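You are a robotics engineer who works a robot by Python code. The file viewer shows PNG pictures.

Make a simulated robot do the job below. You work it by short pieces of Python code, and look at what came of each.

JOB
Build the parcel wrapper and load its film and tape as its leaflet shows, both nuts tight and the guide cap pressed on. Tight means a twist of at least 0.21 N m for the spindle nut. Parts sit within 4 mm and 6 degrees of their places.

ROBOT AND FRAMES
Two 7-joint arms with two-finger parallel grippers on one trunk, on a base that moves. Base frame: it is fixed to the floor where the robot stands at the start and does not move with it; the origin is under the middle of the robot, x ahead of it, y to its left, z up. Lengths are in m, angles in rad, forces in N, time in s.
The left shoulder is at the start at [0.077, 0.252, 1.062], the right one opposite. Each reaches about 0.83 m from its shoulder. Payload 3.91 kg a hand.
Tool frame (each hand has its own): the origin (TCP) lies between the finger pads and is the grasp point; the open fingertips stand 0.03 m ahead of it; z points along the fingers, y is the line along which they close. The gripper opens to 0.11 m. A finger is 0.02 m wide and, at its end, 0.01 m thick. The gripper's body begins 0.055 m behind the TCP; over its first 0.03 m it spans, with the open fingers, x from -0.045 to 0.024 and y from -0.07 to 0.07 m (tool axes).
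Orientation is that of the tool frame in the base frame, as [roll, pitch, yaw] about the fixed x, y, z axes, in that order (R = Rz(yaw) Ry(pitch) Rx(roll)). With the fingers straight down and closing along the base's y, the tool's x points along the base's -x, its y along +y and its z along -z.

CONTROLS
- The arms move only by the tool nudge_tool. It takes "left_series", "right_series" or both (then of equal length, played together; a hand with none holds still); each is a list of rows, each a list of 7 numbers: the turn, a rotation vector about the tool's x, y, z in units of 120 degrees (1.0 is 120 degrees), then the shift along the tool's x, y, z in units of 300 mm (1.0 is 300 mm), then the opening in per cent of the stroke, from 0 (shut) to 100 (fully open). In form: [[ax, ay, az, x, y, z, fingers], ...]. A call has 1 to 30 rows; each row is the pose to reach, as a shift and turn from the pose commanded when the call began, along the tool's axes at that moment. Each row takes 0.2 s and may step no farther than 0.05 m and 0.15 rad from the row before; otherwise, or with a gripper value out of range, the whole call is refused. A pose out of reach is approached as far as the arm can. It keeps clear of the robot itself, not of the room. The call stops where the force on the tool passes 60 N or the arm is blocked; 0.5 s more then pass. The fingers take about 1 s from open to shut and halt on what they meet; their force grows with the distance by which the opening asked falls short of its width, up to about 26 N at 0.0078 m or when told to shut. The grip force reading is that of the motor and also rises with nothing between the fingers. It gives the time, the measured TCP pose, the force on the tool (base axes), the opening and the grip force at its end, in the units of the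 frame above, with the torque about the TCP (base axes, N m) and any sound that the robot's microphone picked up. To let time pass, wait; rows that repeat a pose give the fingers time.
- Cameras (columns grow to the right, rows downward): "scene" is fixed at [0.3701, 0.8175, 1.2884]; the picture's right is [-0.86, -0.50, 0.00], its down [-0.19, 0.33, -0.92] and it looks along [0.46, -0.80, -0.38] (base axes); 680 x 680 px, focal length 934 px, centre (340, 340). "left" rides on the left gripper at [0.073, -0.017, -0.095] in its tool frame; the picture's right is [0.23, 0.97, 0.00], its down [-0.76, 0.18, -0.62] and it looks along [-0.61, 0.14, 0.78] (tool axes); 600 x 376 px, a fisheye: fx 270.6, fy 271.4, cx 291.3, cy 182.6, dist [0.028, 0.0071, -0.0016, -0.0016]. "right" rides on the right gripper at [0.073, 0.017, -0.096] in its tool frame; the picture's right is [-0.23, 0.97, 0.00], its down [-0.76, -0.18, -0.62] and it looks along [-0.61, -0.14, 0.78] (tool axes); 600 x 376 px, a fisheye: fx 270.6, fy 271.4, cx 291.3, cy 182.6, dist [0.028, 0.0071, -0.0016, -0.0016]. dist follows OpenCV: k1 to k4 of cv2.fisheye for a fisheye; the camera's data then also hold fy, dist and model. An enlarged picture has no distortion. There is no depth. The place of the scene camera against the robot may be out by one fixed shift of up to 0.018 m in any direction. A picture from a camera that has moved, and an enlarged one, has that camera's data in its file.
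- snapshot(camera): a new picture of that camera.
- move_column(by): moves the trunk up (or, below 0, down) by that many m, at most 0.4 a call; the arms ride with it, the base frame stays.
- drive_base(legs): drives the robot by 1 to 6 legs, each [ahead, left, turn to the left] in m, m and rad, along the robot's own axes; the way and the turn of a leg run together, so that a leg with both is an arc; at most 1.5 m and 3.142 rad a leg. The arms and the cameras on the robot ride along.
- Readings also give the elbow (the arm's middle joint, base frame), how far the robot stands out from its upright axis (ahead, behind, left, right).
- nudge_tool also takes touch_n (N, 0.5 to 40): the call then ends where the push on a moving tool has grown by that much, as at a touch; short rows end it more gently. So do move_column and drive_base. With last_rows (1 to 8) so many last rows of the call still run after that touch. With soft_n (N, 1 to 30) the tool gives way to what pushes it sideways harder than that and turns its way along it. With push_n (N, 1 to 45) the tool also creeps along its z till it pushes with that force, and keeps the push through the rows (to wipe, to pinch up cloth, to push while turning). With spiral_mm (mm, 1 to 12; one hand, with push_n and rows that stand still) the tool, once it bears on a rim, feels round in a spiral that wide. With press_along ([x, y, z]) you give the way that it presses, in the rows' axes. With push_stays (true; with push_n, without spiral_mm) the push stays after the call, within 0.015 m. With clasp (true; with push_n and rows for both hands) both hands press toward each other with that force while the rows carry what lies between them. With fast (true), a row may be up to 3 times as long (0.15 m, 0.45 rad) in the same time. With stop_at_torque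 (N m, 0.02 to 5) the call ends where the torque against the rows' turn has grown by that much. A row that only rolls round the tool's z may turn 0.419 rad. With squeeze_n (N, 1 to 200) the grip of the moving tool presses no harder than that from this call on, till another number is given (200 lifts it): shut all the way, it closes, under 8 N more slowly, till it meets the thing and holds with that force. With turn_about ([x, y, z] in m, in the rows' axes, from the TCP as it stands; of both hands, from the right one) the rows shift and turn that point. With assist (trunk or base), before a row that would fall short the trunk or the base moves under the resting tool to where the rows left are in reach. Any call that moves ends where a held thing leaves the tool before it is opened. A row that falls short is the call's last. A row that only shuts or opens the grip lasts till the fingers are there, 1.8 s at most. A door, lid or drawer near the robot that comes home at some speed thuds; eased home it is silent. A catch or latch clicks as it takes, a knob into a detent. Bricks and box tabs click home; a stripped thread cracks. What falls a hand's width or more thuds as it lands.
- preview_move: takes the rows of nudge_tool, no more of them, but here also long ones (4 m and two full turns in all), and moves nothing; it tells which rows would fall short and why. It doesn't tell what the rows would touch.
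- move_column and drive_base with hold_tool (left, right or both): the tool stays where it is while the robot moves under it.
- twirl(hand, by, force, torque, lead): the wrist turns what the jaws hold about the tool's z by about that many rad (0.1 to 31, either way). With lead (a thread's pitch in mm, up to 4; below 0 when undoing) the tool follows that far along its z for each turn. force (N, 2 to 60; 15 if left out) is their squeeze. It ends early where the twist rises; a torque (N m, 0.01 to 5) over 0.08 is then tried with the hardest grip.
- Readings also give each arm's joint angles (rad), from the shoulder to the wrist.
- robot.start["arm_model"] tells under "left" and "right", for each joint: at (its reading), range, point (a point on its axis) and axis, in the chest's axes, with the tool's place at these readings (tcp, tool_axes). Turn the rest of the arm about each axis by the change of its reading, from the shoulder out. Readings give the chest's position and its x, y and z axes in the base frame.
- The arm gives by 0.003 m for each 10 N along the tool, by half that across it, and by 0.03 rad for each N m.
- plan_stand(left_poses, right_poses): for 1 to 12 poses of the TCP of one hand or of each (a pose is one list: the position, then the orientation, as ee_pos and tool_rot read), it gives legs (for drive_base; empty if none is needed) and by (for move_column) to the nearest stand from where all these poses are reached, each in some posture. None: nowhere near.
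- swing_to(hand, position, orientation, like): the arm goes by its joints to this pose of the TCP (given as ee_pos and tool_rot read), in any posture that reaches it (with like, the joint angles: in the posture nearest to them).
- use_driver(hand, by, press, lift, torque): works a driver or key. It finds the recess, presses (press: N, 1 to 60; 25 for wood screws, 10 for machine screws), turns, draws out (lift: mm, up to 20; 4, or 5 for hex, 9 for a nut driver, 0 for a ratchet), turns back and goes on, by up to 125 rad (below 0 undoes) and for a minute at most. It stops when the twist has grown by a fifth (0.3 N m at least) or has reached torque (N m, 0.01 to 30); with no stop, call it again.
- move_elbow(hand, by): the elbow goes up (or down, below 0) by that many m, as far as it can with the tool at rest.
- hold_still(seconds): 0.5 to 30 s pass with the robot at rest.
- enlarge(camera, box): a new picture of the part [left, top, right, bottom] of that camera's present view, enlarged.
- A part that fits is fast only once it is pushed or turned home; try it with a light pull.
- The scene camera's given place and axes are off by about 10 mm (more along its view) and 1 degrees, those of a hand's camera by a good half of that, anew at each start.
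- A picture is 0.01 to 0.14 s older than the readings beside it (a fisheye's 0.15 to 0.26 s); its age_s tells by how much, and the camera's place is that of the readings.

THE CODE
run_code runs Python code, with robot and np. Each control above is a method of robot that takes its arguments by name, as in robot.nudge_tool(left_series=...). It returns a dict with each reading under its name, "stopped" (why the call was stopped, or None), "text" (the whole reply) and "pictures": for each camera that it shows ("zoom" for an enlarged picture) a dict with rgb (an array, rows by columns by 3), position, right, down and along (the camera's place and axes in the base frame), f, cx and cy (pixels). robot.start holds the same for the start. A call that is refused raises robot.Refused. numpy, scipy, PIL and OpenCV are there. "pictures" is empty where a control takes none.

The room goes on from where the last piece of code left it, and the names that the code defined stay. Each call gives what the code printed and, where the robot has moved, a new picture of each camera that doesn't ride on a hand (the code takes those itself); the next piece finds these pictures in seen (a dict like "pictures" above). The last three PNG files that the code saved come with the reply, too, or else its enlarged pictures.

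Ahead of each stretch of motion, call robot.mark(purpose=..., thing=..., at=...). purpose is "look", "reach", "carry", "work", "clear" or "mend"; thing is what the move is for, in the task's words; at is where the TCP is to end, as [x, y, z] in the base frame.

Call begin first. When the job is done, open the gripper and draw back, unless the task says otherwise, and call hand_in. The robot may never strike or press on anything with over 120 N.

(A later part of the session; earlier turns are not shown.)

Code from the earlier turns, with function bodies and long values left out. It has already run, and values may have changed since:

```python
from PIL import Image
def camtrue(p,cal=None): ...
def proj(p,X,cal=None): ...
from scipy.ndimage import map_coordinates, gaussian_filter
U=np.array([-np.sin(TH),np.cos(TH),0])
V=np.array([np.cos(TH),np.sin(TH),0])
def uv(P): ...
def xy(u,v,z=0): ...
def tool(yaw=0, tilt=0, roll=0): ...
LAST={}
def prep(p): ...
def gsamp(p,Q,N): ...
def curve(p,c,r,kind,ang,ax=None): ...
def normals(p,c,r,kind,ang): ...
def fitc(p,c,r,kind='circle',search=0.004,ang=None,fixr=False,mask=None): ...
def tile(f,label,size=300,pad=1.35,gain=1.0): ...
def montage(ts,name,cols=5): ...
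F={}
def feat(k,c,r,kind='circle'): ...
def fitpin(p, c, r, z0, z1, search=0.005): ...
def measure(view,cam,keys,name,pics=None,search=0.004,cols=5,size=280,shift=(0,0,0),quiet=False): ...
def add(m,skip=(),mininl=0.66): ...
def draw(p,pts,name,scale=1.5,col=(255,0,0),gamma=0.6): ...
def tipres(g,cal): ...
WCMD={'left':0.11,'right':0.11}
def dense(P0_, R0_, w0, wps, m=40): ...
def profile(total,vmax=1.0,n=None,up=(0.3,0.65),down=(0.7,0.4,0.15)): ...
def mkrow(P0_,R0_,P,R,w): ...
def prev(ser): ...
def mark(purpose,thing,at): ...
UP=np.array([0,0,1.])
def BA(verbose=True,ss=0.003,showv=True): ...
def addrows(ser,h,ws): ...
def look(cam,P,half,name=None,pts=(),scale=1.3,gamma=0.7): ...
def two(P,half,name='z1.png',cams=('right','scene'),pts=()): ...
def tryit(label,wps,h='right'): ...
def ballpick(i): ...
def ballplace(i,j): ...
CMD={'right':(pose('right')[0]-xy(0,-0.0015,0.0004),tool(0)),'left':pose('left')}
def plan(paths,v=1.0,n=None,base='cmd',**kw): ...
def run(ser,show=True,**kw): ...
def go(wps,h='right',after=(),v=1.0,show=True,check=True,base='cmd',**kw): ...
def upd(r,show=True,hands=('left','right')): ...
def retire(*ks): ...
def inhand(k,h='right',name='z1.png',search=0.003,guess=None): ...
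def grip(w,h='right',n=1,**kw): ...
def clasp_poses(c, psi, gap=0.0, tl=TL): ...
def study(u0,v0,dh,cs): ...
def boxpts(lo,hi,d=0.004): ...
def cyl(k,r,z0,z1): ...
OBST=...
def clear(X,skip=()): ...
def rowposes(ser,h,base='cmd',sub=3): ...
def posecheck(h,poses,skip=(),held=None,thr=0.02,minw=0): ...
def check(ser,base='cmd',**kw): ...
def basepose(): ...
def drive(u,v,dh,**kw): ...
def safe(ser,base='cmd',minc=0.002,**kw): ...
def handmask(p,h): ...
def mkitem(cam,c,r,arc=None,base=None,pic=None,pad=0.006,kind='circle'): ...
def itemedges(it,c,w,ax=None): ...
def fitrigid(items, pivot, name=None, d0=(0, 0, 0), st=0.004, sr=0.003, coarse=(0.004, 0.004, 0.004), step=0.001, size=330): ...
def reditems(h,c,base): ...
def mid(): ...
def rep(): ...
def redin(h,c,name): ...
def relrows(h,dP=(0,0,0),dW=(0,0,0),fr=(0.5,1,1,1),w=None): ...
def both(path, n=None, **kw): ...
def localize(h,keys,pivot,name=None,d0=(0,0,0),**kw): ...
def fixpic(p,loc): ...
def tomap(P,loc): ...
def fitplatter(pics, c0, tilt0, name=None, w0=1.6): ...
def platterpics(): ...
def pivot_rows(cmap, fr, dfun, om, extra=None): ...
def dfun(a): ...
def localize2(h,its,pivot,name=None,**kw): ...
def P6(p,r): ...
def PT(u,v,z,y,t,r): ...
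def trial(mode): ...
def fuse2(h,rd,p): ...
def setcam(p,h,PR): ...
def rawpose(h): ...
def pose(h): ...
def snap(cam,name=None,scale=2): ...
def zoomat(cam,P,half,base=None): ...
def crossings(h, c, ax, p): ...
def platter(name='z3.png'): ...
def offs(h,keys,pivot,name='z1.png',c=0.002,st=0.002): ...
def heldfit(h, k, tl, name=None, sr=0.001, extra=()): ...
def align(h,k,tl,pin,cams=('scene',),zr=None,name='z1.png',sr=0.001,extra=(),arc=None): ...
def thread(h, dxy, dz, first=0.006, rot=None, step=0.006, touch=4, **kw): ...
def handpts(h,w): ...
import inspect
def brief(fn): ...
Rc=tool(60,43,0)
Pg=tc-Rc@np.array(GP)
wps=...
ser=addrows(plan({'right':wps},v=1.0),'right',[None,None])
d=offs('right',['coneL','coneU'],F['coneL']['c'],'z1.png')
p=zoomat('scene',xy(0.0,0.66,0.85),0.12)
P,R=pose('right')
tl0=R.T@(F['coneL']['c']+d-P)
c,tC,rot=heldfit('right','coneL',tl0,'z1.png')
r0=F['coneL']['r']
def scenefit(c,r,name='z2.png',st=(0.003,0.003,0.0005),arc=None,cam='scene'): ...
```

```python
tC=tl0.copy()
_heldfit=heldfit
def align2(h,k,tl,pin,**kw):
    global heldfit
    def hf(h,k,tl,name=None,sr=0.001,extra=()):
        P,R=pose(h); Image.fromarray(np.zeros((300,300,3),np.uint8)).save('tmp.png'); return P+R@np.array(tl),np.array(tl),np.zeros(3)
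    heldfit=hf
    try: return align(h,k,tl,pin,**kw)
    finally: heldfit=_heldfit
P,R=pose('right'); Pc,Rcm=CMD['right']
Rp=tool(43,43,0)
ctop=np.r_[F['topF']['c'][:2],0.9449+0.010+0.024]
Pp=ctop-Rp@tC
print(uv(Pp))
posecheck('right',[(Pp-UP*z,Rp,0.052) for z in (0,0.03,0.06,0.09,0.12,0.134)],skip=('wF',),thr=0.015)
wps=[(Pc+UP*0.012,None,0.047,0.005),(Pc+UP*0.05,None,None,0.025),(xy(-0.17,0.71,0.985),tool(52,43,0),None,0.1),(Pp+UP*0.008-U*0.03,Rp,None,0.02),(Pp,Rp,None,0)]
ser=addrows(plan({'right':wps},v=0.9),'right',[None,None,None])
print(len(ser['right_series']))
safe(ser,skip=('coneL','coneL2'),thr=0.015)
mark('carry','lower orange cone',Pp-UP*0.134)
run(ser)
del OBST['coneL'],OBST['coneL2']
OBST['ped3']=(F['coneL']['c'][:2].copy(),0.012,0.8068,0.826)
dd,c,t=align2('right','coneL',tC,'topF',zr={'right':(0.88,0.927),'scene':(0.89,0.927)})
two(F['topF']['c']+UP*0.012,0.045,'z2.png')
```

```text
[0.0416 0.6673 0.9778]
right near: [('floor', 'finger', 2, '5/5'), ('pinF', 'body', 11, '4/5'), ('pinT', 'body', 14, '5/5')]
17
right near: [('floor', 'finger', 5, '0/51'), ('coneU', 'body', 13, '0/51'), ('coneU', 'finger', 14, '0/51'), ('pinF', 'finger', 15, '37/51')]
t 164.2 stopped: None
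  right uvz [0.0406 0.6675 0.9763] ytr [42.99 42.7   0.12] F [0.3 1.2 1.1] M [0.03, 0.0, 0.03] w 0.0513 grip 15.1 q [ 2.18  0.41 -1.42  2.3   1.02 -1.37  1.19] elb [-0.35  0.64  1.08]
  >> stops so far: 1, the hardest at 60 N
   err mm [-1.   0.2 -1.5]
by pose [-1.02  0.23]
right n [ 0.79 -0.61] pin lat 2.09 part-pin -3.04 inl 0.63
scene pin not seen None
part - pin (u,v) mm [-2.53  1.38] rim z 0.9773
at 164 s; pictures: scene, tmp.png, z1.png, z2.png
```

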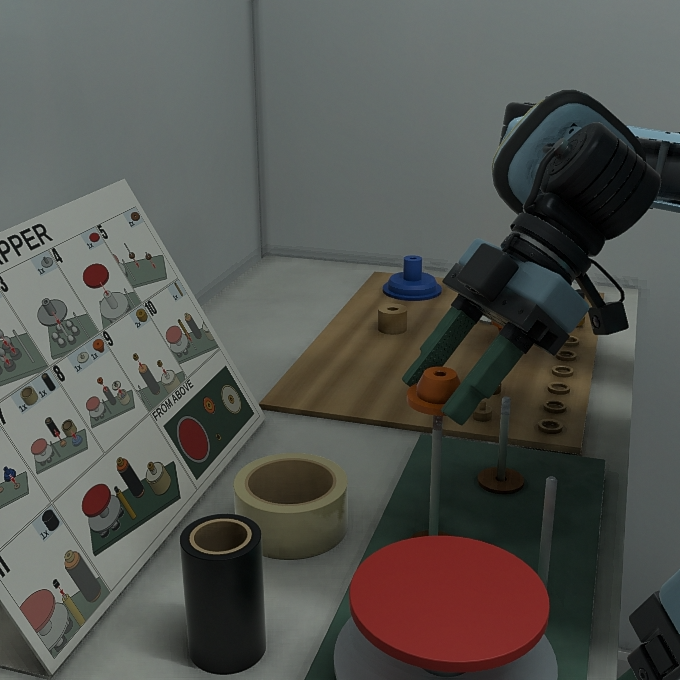

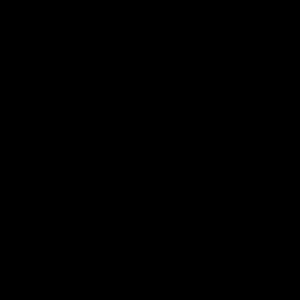

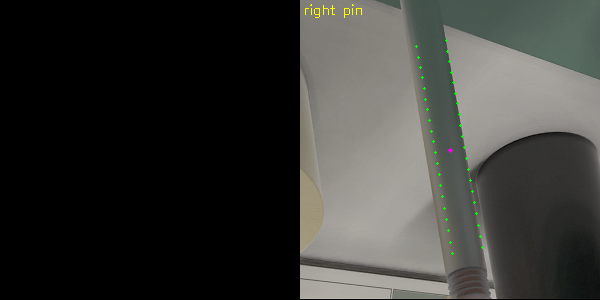

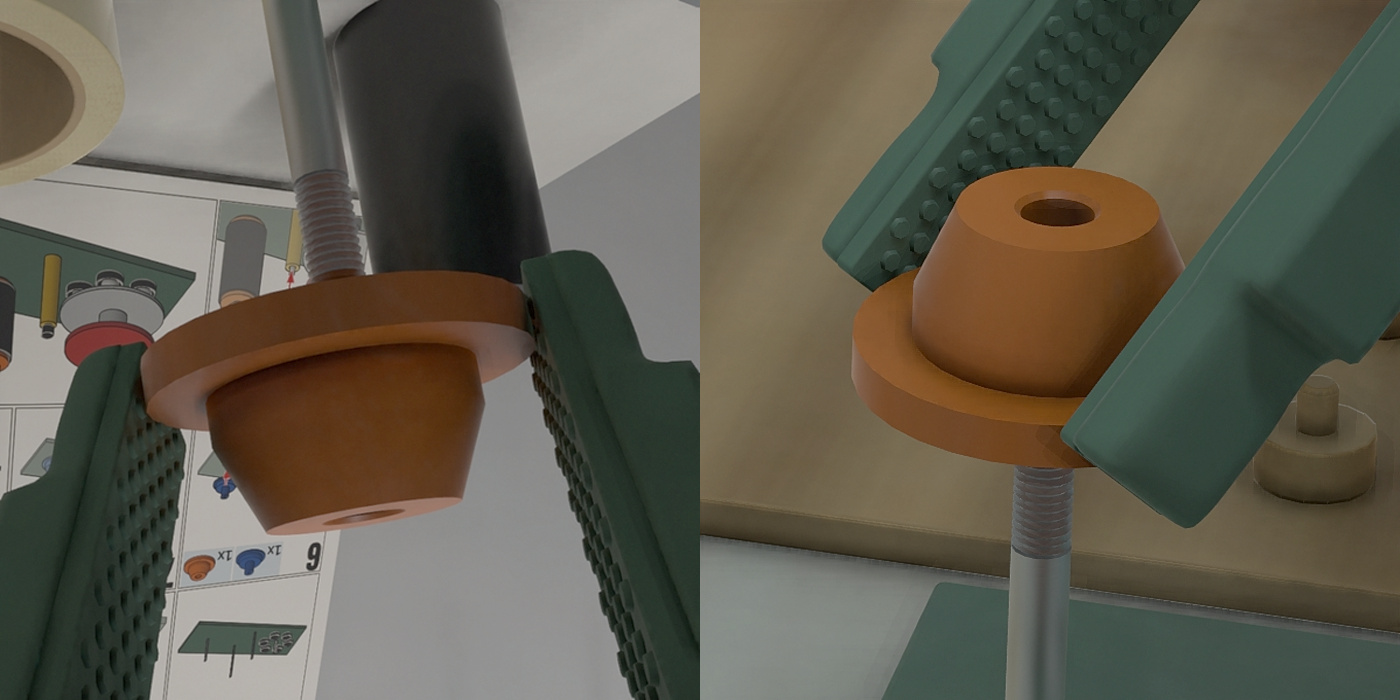

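```python
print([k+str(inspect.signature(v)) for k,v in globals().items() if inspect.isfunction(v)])
print(brief(zoomat)[:1500])
```

```text
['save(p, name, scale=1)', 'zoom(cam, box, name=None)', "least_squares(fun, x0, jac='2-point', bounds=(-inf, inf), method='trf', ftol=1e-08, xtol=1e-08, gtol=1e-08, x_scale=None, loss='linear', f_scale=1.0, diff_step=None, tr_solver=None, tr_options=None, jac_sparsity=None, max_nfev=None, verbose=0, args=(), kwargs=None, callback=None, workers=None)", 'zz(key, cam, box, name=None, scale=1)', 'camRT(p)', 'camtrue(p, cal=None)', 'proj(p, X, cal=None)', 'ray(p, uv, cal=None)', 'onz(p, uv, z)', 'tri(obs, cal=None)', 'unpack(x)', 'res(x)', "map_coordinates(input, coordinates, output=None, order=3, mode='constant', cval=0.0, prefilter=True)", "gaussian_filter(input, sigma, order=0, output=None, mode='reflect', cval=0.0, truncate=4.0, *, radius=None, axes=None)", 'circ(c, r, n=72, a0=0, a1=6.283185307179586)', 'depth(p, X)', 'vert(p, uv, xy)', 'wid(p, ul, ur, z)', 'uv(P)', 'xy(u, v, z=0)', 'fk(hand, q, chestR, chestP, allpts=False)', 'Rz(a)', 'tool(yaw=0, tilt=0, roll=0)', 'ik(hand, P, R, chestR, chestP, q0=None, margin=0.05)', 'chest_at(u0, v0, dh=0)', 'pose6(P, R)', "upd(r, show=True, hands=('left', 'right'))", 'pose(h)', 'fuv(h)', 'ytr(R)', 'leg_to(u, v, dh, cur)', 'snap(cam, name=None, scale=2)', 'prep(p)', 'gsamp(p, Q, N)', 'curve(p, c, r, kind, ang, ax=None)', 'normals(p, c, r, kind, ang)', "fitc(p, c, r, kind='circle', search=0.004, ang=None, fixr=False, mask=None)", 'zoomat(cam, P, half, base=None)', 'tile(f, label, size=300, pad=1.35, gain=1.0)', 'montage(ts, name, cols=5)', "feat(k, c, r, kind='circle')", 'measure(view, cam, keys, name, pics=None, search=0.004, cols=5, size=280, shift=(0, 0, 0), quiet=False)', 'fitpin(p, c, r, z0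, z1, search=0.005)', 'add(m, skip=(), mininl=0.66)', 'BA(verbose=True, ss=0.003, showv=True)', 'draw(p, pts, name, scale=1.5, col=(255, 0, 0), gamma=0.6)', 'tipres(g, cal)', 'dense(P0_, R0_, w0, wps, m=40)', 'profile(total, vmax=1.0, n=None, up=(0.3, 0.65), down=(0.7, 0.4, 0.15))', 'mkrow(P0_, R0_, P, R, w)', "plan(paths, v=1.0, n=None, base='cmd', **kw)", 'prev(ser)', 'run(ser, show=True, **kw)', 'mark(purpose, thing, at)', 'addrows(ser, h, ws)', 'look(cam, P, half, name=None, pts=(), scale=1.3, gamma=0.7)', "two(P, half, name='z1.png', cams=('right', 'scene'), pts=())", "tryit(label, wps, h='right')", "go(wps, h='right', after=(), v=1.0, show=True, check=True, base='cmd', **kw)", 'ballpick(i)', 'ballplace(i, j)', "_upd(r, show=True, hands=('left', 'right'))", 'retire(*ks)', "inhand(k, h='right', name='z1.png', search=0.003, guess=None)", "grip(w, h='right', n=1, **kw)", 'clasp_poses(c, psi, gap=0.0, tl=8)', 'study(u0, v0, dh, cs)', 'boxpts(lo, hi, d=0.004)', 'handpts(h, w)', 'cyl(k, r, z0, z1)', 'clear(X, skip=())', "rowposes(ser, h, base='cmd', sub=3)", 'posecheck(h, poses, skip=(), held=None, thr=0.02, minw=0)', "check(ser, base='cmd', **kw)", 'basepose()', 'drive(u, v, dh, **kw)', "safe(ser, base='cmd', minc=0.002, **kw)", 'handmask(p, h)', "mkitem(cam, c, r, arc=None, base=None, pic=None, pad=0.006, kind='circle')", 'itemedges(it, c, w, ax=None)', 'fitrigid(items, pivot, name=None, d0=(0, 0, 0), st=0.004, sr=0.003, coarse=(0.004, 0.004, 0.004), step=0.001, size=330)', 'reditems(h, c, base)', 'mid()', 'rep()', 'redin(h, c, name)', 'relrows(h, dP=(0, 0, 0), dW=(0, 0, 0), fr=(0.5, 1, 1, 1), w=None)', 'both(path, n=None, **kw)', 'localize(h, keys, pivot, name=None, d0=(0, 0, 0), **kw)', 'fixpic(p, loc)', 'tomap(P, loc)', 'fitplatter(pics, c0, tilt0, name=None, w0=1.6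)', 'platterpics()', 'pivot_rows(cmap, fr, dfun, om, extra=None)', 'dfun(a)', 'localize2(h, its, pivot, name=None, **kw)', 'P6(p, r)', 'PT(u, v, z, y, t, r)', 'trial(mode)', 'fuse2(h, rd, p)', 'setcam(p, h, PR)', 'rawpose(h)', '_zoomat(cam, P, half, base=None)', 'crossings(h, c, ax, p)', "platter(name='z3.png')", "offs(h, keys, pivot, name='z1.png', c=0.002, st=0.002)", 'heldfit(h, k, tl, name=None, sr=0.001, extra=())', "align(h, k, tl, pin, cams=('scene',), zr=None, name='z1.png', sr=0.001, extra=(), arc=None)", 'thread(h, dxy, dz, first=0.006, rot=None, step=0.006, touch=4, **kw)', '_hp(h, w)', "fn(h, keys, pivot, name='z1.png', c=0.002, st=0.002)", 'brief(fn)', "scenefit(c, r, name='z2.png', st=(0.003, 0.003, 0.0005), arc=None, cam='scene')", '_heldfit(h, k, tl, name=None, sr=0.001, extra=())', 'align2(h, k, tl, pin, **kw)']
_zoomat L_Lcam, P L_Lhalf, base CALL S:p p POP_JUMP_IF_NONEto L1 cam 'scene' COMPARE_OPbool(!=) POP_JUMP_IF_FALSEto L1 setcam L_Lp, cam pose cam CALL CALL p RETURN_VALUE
at 164 s; pictures: none, as the robot has not moved
```

```python
import cv2
from PIL import ImageDraw
print(brief(camtrue)[:900])
def side(cam,c,z0,z1,half=0.035,ppm=8,pic=None):
    """rectified view on the vertical plane through c, facing the camera; returns image, n (lateral unit), s, z"""
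    cc=np.r_[c[:2],(z0+z1)/2]
    p=pic if pic is not None else zoomat(cam,cc,max(half,(z1-z0)/2)*1.15)
    if p is None: p=snap(cam)
    o=np.array(camtrue(p)[1] if np.shape(camtrue(p)[1])==(3,) else camtrue(p)[0])
    a=cc-o; a[2]=0; a/=np.linalg.norm(a); n=np.cross(a,UP)
    s=np.arange(-half*1000*ppm,half*1000*ppm+1)/ppm/1000; z=z1-np.arange(0,(z1-z0)*1000*ppm+1)/ppm/1000
    S,Z=np.meshgrid(s,z)
    X=np.c_[c[0]+S.ravel()*n[0],c[1]+S.ravel()*n[1],Z.ravel()]
    Q=np.array(proj(p,X)).reshape(S.shape+(2,)).astype(np.float32)
    im=cv2.remap(np.ascontiguousarray(p['rgb']),Q[...,0]-0.5,Q[...,1]-0.5,cv2.INTER_CUBIC)
    return dict(im=im,n=n,s=s,z=z,ppm=ppm,cam=cam,a=a)
def sym(v,za,zb,r0,r1,rng=0.006):
    """lateral centre of mirror symmetry for rows za..zb, using edges between radii r0..r1"""
    rows=(v['z']>=za)&(v['z']<=zb); im=v['im'].astype(float)
    g=np.sqrt(sum(gaussian_filter(im[...,k],(1.5,1.2),order=(0,1))**2 for k in range(3)))[rows]
    g=np.minimum(g,np.percentile(g,99)); g=np.sqrt(g)
    m=len(v['s'])//2; k=v['ppm']*1000; rr=np.arange(int(r0*k),int(r1*k)+1)
    cs=np.arange(-int(rng*k),int(rng*k)+1); sc=[]
    for c_ in cs:
        a=g[:,np.clip(m+c_+rr,0,2*m)]; b=g[:,np.clip(m+c_-rr,0,2*m)]
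        sc.append((a*b).max(1).mean())
    sc=np.array(sc); i=sc.argmax()
    return cs[i]/k
def showside(vs,name,marks=None,gamma=0.7):
    ims=[]
    for j,v in enumerate(vs):
        im=Image.fromarray((255*(v['im']/255.)**gamma).astype(np.uint8)); d=ImageDraw.Draw(im); W,H=im.size; m=len(v['s'])//2
        for t in range(-60,61,5):
            x=m+t*v['ppm']; d.line([(x,0),(x,10 if t%10 else 18)],fill=(255,255,0)); d.line([(x,H),(x,H-(10 if t%10 else 18))],fill=(255,255,0))
        for zz_ in np.arange(np.ceil(v['z'][-1]*100)/100,v['z'][0],0.01):
            y=(v['z'][0]-zz_)*1000*v['ppm']; d.line([(0,y),(12,y)],fill=(255,255,0)); d.text((14,y-5),'%.2f'%zz_,fill=(255,255,0))
        for y in range(0,H,8): d.point((m,y),fill=(0,255,255))
        d.text((40,22),v['cam']+' right=%s'%uv(v['n'])[:2].round(2),fill=(255,255,0))
        for (s_,za,zb,r_) in (marks[j] if marks else []):
            for e in (-r_,0,r_):
                x=m+(s_+e)*1000*v['ppm']
                for y in np.arange((v['z'][0]-zb)*1000*v['ppm'],(v['z'][0]-za)*1000*v['ppm'],5): d.ellipse([x-.6,y-.6,x+.6,y+.6],fill=(0,255,0))
        ims.append(np.array(im))
    H=max(i.shape[0] for i in ims)
    Image.fromarray(np.concatenate([np.pad(i,((0,H-i.shape[0]),(0,6),(0,0))) for i in ims],1)).save(name)
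pc=F['topF']['c']
vs=[side(cam,pc,0.90,0.99) for cam in ('right','scene')]
mk=[]
for v in vs:
    sp=sym(v,0.905,0.925,0.0036,0.0043); sc_=sym(v,0.966,0.974,0.012,0.019)
    print(v['cam'],uv(v['n']),sp*1000,sc_*1000); mk.append([(sp,0.905,0.925,0.004),(sc_,0.966,0.974,0.016)])
showside(vs,'z1.png',mk)
```

```text
cal POP_JUMP_IF_NOT_NONEto L1 CAL JUMP_FORWARDto L2 cal S:cal camRT p CALL UNPACK_SEQUENCE S:_S:R, t L_Lcal, p 'cam' SUBSCR SUBSCR S:d R Rot LATTRfrom_rotvec|self d None 3 SLICE CALL LATTRas_matrix|self CALL OP@ L_Lt, R d 3 None SLICE OP@ OP+ BUILD_TUPLE RETURN_VALUE
right [-0.7946  0.6071  0.    ] -1.125 0.875
scene [-0.1813 -0.9834  0.    ] 0.0 0.25
at 164 s; pictures: z1.png
```

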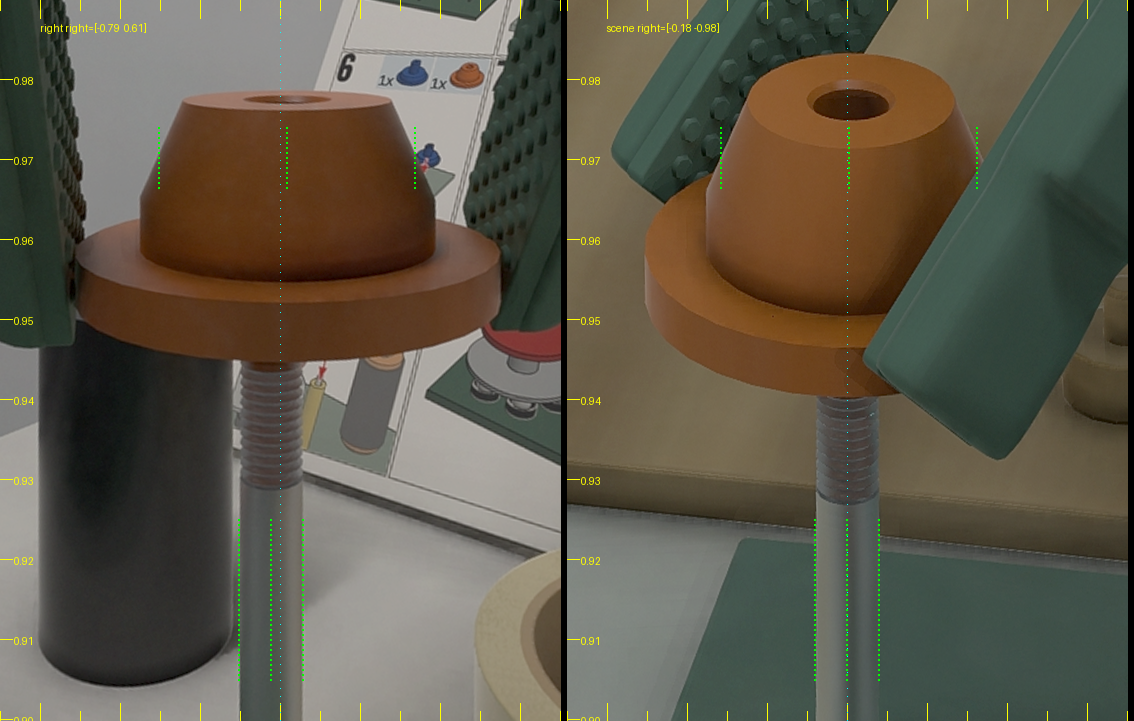

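```python
def solve2(ns,ls):
    return np.r_[np.linalg.lstsq(np.array([n[:2] for n in ns]),np.array(ls),rcond=None)[0],0]
dd=solve2([v['n'] for v in vs],[0.00205,0.0005]); print(uv(dd)*1000)
r=thread('right',-dd,-0.132,first=0.006,step=0.007,touch=6)
P,R=pose('right'); print(uv(P+R@tC))
vs=[side(cam,pc,0.80,0.89) for cam in ('right','scene')]; showside(vs,'z1.png')
```

```text
[-2.6017 -0.0287  0.    ]
t 170.2 stopped: None
  right uvz [0.0435 0.6681 0.8465] ytr [43.02 42.74  0.16] F [-0.5 -0.4  0.5] M [0.03, -0.03, 0.0] w 0.0513 grip 15.1 q [ 1.94  0.41 -1.67  2.27  0.62 -1.27  1.25] elb [-0.35  0.64  1.  ]
  >> stops so far: 1, the hardest at 60 N
   err mm [-0.7  0.8  0.7]
[0.0521 0.6778 0.8475]
at 170 s; pictures: scene, z1.png
```

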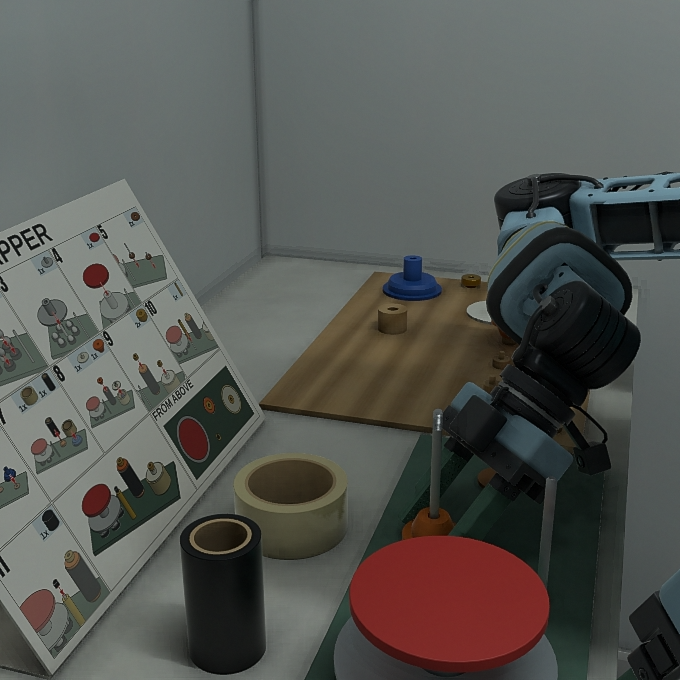

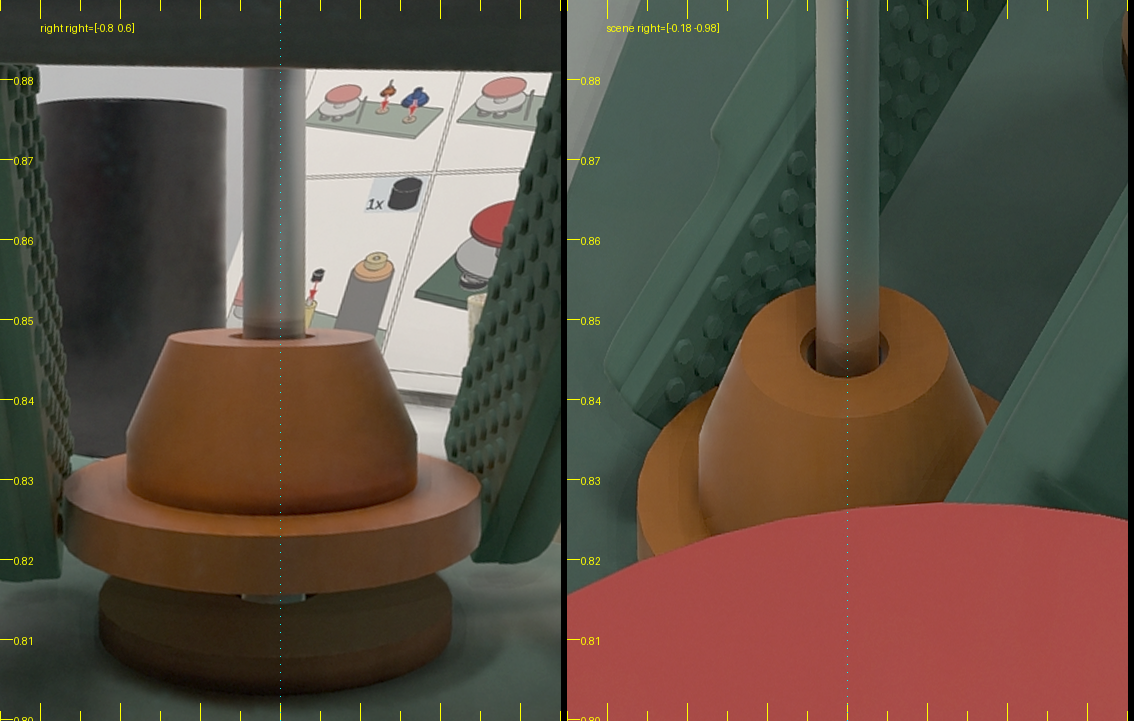

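```python
vs=[side('scene',F['blueH']['c'],0.785,0.875,half=0.055,ppm=7)]; showside(vs,'z1.png')
OBST['coneL']=(F['topF']['c'][:2].copy(),0.026,0.8128,0.823); OBST['coneL2']=(F['topF']['c'][:2].copy(),0.0185,0.8128,0.841)
GB=np.array([0.0,0,0.016])
for tl_ in (25,30):
    Rb=tool(-35,tl_,0); Pb=F['blueH']['c']-UP*0.011-Rb@GB
    print(uv(Pb)); posecheck('right',[(Pb,Rb,0.045),(Pb+UP*0.03,Rb,0.045)],skip=('blueH',),thr=0.03)
    Rq=tool(0,tl_,0); Pq=np.r_[F['topT']['c'][:2],0.8689-0.011]-Rq@GB
    posecheck('right',[(Pq,Rq,0.045),(Pq+UP*0.1,Rq,0.045)],thr=0.03)
P,R=pose('right')
Rb=tool(-35,30,0); Pb=F['blueH']['c']-UP*0.011-Rb@GB
wps=[(P+UP*0.09,None,None,0.03),(P+UP*0.125-U*0.02,None,None,0.04),(xy(-0.2,0.73,0.975),tool(15,38,0),0.05,0.1),(Pb+UP*0.07+U*0.03-V*0.02,Rb,None,0.04),(Pb+UP*0.032,Rb,0.046,0)]
WCMD['right']=0.064
ser=addrows(plan({'right':wps},v=1.0),'right',[None,None])
print(len(ser['right_series']))
try:
    safe(ser,skip=('wF','coneL','coneL2'),thr=0.02)
finally:
    WCMD['right']=0.047
```

```text
[-0.5982  0.839   0.8624]
right near: [('blueD', 'finger', 3, '0/1'), ('floor', 'finger', 24, '0/1')]
right near: [('pinT', 'body', 14, '0/1'), ('pinT', 'finger', 18, '0/1'), ('wT', 'finger', 25, '0/1'), ('floor', 'finger', 28, '0/1')]
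[-0.5974  0.838   0.8617]
right near: [('blueD', 'finger', 3, '0/1'), ('floor', 'finger', 24, '0/1')]
right near: [('pinT', 'body', 15, '0/1'), ('pinT', 'finger', 18, '0/1'), ('wT', 'finger', 25, '0/1'), ('floor', 'finger', 28, '0/1')]
22
right near: [('floor', 'finger', 4, '0/66'), ('pinF', 'finger', 8, '12/66'), ('pinF', 'body', 9, '4/66'), ('blueH', 'finger', 10, '60/66'), ('pinT', 'body', 15, '0/66')]
at 170 s; pictures: scene, z1.png
```

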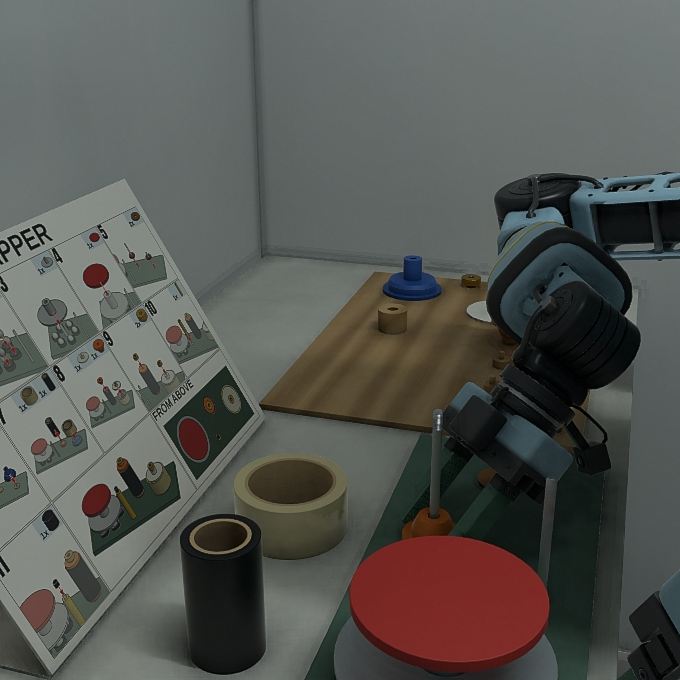

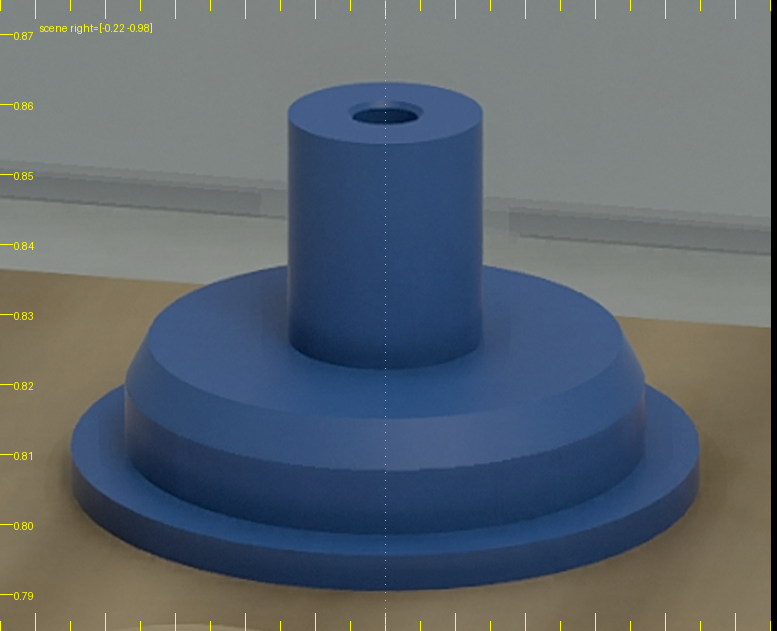

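```python
OBST['blueD']=(OBST['blueD'][0],0.045,0.806,0.8268)
P,R=pose('right')
mark('clear','lower orange cone',P)
grip(0.062)
mark('reach','blue hub',Pb)
ser=addrows(plan({'right':wps},v=1.0),'right',[None,None])
safe(ser,skip=('wF','coneL','coneL2'),thr=0.012)
run(ser)
feat('blueS',F['blueH']['c']-UP*0.0321,0.034)
d=offs('right',['blueH','blueS'],F['blueH']['c'],'z1.png'); print(uv(d)*1000)
vs=[side(cam,F['blueH']['c'],0.79,0.88,half=0.05,ppm=6) for cam in ('right','scene')]; showside(vs,'z2.png')
```

```text
t 170.8 stopped: None
  right uvz [0.0435 0.6681 0.8465] ytr [43.01 42.74  0.15] F [-0.3 -0.5  0.9] M [-0.01, -0.03, -0.01] w 0.0622 grip 0.0 q [ 1.94  0.41 -1.67  2.27  0.62 -1.27  1.25] elb [-0.35  0.64  1.  ]
  >> stops so far: 1, the hardest at 60 N
   err mm [-0.7  0.8  0.7]
right near: [('floor', 'finger', 4, '0/66'), ('pinF', 'finger', 7, '12/66'), ('pinF', 'body', 9, '4/66'), ('blueH', 'finger', 10, '60/66')]
t 175.4 stopped: None
  right uvz [-0.5993  0.835   0.8943] ytr [-34.87  29.93   0.33] F [-0.3 -0.5 -0.3] M [-0.02, 0.01, 0.02] w 0.0465 grip 0.1 q [ 2.06  1.29 -1.48  1.41  1.18 -1.21  0.8 ] elb [-0.55  0.45  1.06]
  >> stops so far: 1, the hardest at 60 N
   err mm [-1.9 -3.   0.6]
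shift uvz mm [-1.    0.45  0.28] turn mrad [-1.1 -0.7 -0. ] sd [0.1 0.1 0.1 1.6 2.2 1.5] inl ['160/160', '133/160']
[-1.0002  0.4458  0.2765]
at 175 s; pictures: scene, z1.png, z2.png
```

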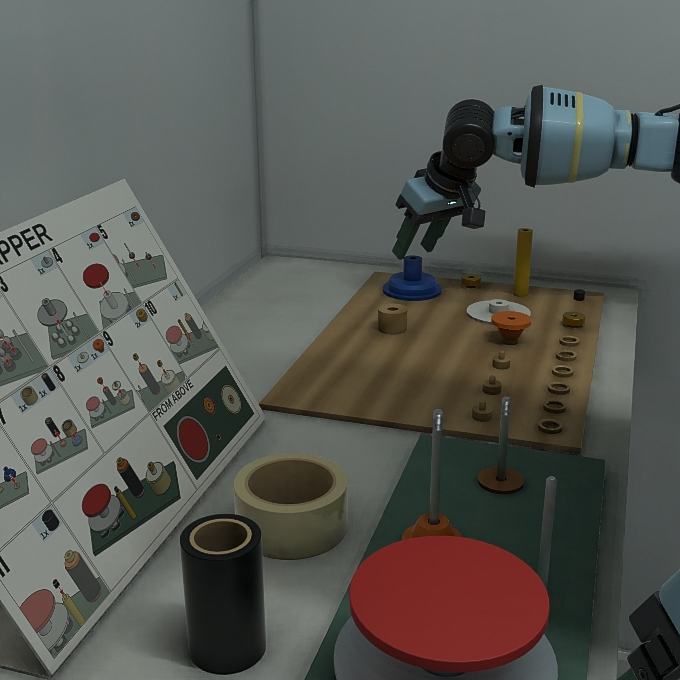

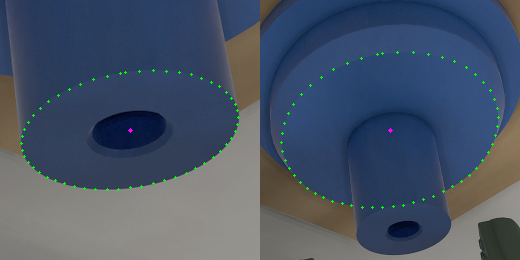

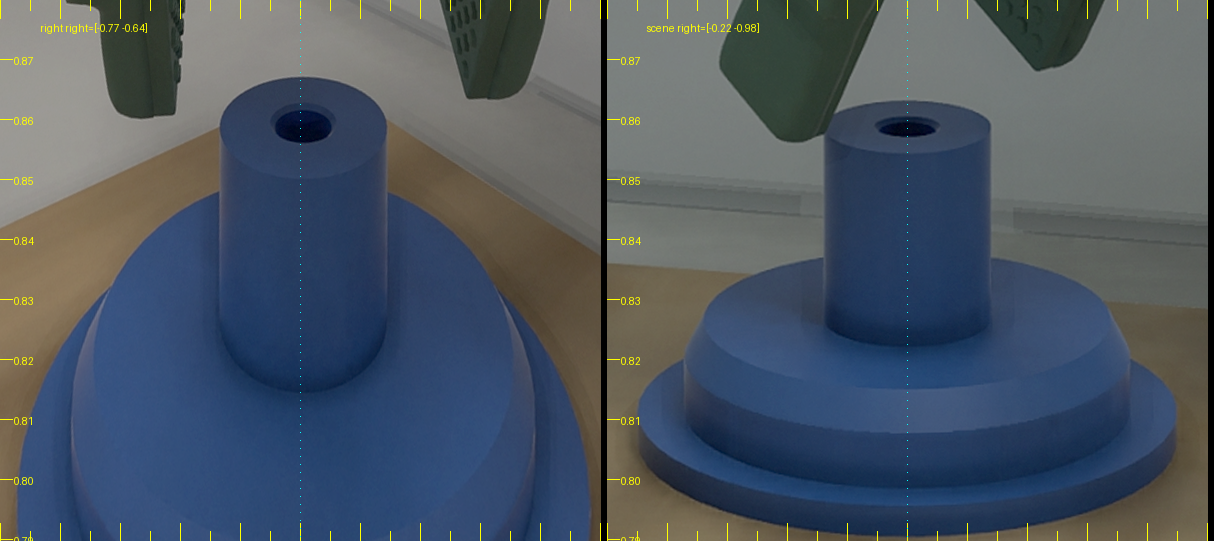

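```python
r=go([(Pb+d,Rb,0.044,0)],v=0.5,base='meas',touch_n=4)
assert r['stopped'] is None
grip(0.019)
P,R=pose('right')
tl0=R.T@(F['blueH']['c']+d-P); print(tl0*1000)
c,tB,rot=heldfit('right','blueH',tl0,'z1.png'); print(uv(c),rot)
vs=[side(cam,F['blueH']['c'],0.79,0.88,half=0.05,ppm=6) for cam in ('right','scene')]; showside(vs,'z2.png')
```

```text
t 177.3 stopped: None
  right uvz [-0.5987  0.838   0.8632] ytr [-35.14  30.25  -0.06] F [-0.3 -0.3  0.5] M [0.03, -0.02, 0.0] w 0.0445 grip 0.0 q [ 2.    1.28 -1.5   1.4   1.16 -1.13  0.83] elb [-0.55  0.45  1.05]
  >> stops so far: 1, the hardest at 60 N
   err mm [-2.3 -3.5  1.7]
t 177.8 stopped: None
  right uvz [-0.5987  0.838   0.8631] ytr [-35.14  30.26  -0.06] F [-0.1 -0.1 -0.1] M [-0.03, -0.04, 0.03] w 0.0273 grip 22.4 q [ 2.    1.28 -1.5   1.4   1.16 -1.13  0.83] elb [-0.55  0.45  1.05]
  >> stops so far: 1, the hardest at 60 N
   err mm [-2.3 -3.5  1.7]
[-5.0771  0.47    7.5696]
shift uvz mm [ 0.22 -1.39  0.93] turn mrad [-0. -0. -0.] sd [1.  0.5 0.4 1.  1.  1. ] inl ['73/73']
blueH in tool mm [-4.46 -0.15  6.13]
[-0.6028  0.8436  0.8601] [-0. -0. -0.]
at 178 s; pictures: scene, z1.png, z2.png
```

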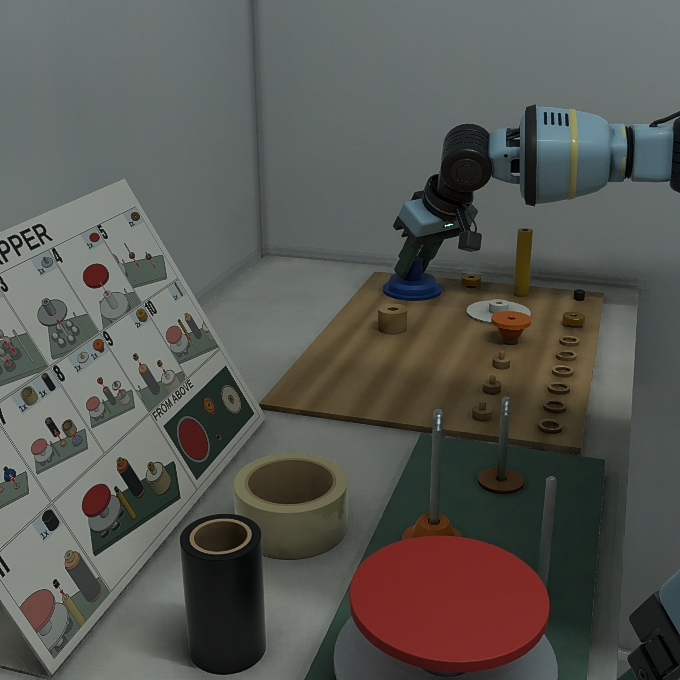

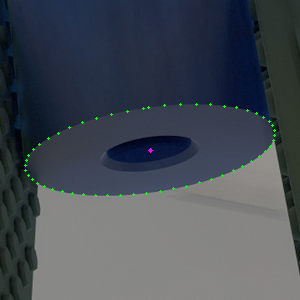

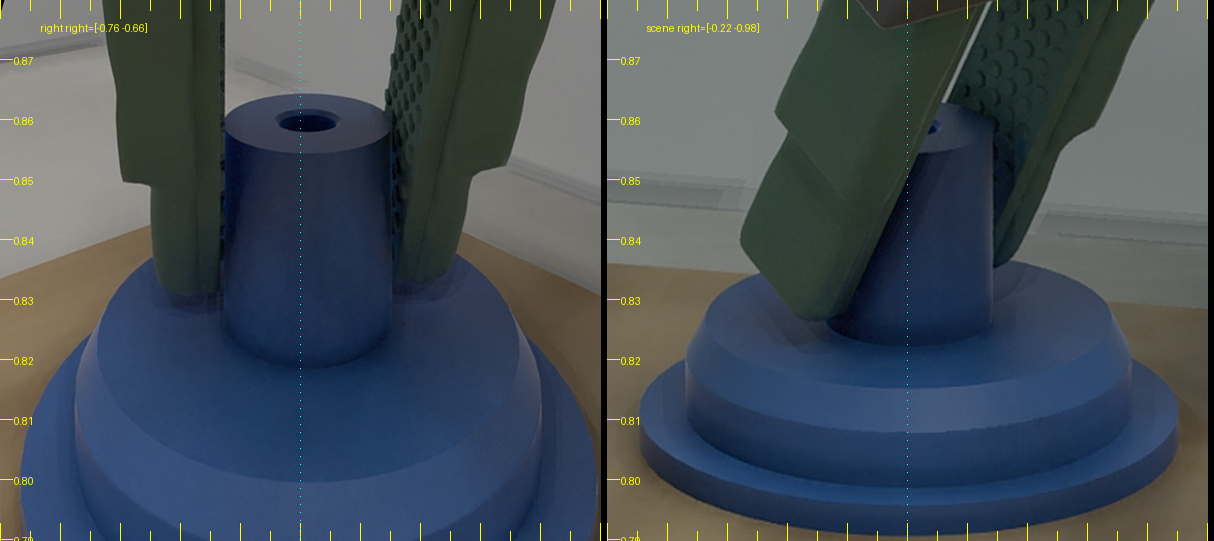

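```python
tB=(tB+tl0)/2; tB[1]=-0.00015
Pc,Rcm=CMD['right']
Rp=tool(0,30.2,0)
pT=F['topT']['c']
Pp=np.r_[pT[:2],0.903+0.011+0.0521]-Rp@tB
wps=[(Pc+UP*0.06,None,None,0.04),(xy(-0.35,0.73,0.97),tool(-18,30.2,0),None,0.12),(Pp+UP*0.008-U*0.04,Rp,None,0.03),(Pp,Rp,None,0)]
ser=addrows(plan({'right':wps},v=0.9),'right',[None,None,None])
print(len(ser['right_series']))
safe(ser,skip=('blueH','blueD'),thr=0.03)
mark('carry','blue hub',Pp-UP*0.097)
run(ser)
del OBST['blueH'],OBST['blueD']
P,R=pose('right'); print(uv(P+R@tB))
vs=[side(cam,pT,0.805,0.975,half=0.055,ppm=6) for cam in ('right','scene')]
mk=[]
for v,(za,zb) in zip(vs,((0.82,0.845),(0.84,0.87))):
    sp=sym(v,za,zb,0.0036,0.0043); sc_=sym(v,0.915,0.925,0.036,0.046)
    print(v['cam'],uv(v['n']),sp*1000,sc_*1000); mk.append([(sp,za,zb,0.004),(sc_,0.915,0.925,0.045)])
showside(vs,'z1.png',mk)
```

```text
21
right near: [('floor', 'finger', 24, '0/63')]
t 181.1 stopped: None
  right uvz [-0.1718  0.6542  0.9772] ytr [-4.36 29.9   0.25] F [-0.5  0.8 -0.6] M [0.04, 0.0, 0.01] w 0.0272 grip 22.6 q [ 2.27  0.84 -1.37  2.51  1.35 -1.76  1.69] elb [-0.47  0.57  1.1 ]
  >> right hand out of reach, approached as far as the arm can: row 14 (row 14: joint 4 at its end (1 is at the shoulder); short by 0.011 m and 0.017 rad) | stops so far: 1, the hardest at 60 N
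   cmd reset; was off [-97.4  24.8   7.6]
[-0.1725  0.6617  0.9737]
right [-0.7916  0.611   0.    ] -1.1666666666666667 -6.0
scene [-0.1035 -0.9946  0.    ] 0.0 -5.5
at 181 s; pictures: scene, z1.png
```

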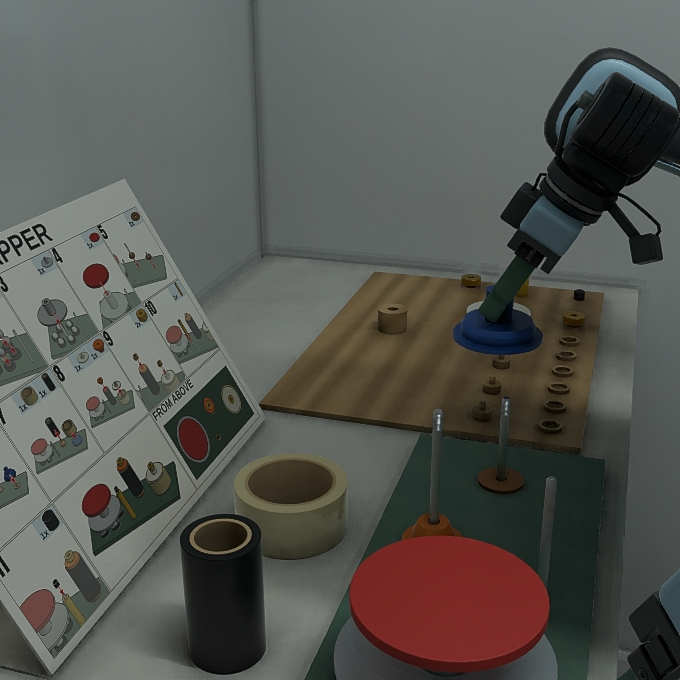

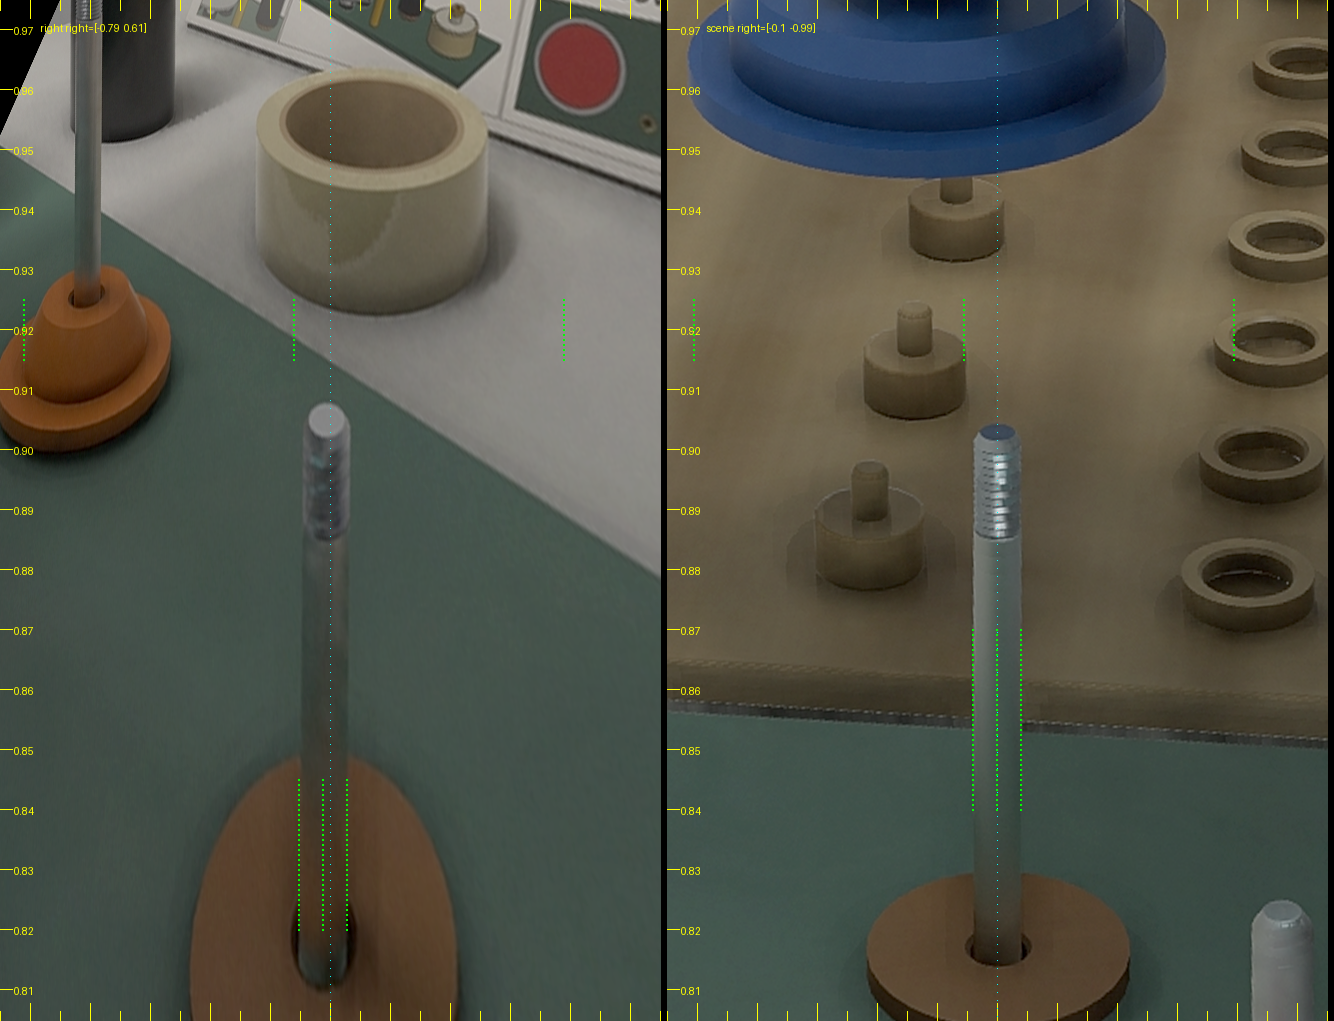

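```python
print(LAST.keys())
am=robot.start['arm_model']['right']; 
try: print([j['range'] for j in am['joints']])
except Exception as e: print(am)
print({k:LAST[k] for k in LAST if 'chest' in k})
```

```text
dict_keys(['stopped', 'time_s', 'left_ee_pos', 'left_tool_rot', 'left_ft_force', 'left_moment', 'left_width', 'left_finger_force', 'left_joint angles', 'left_elbow', 'right_ee_pos', 'right_tool_rot', 'right_ft_force', 'right_moment', 'right_width', 'right_finger_force', 'right_joint angles', 'right_elbow', 'trunk travel left (down, up)', 'robot x, y, heading', 'stands out', 'chest position', 'chest axes', 'arm_model', "left joints allow a turn about the tool's z of", "right joints allow a turn about the tool's z of", 'left_mean force', 'right_mean force', 'stops so far', 'stopped in row 7 (right hand)', 'stopped in row 6 (right hand)', 'stopped in row 16 (left hand)', 'stopped in row 17 (right hand)', 'stopped in row 10 (right hand)', 'right hand out of reach, approached as far as the arm can'])
{'at': [2.41571, 1.01648, -1.2322, 2.01882, 1.98828, -2.0101, 1.12294], 'range': [[-1.15192, 2.96706], [-0.40143, 2.56563], [-2.56563, 2.56563], [0.03491, 2.51327], [-2.86234, 2.86234], [-2.00713, 2.00713], [-3.00197, 3.00197]], 'point': [[0.02, -0.182, 0.0], [0.02, -0.252, 0.0], [0.0549, -0.3369, 0.0393], [0.1448, -0.5201, 0.1556], [0.1682, -0.4564, 0.2329], [0.19, -0.286, 0.3517], [0.2194, -0.286, 0.3052]], 'axis': [[0.0, -1.0, 0.0], [0.7479, 0.0, -0.6638], [0.3494, -0.8502, 0.3937], [-0.8929, -0.1749, 0.4148], [0.1045, 0.8158, 0.5688], [0.7623, -0.4331, 0.481], [0.5337, 0.0, -0.8457]], 'slides': [False, False, False, False, False, False, False], 'tcp': [0.2914, -0.286, 0.191], 'tool_axes': [[-0.8457, -0.0001, -0.5337], [-0.0001, 1.0, 0.0], [0.5337, 0.0, -0.8457]]}
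{'chest position': [0.3001, 0.0778, 1.0747], 'chest axes': [[0.8256, 0.1864, -0.5325], [-0.22, 0.9755, 0.0003], [0.5195, 0.1169, 0.8464]]}
at 181 s; pictures: none, as the robot has not moved
```

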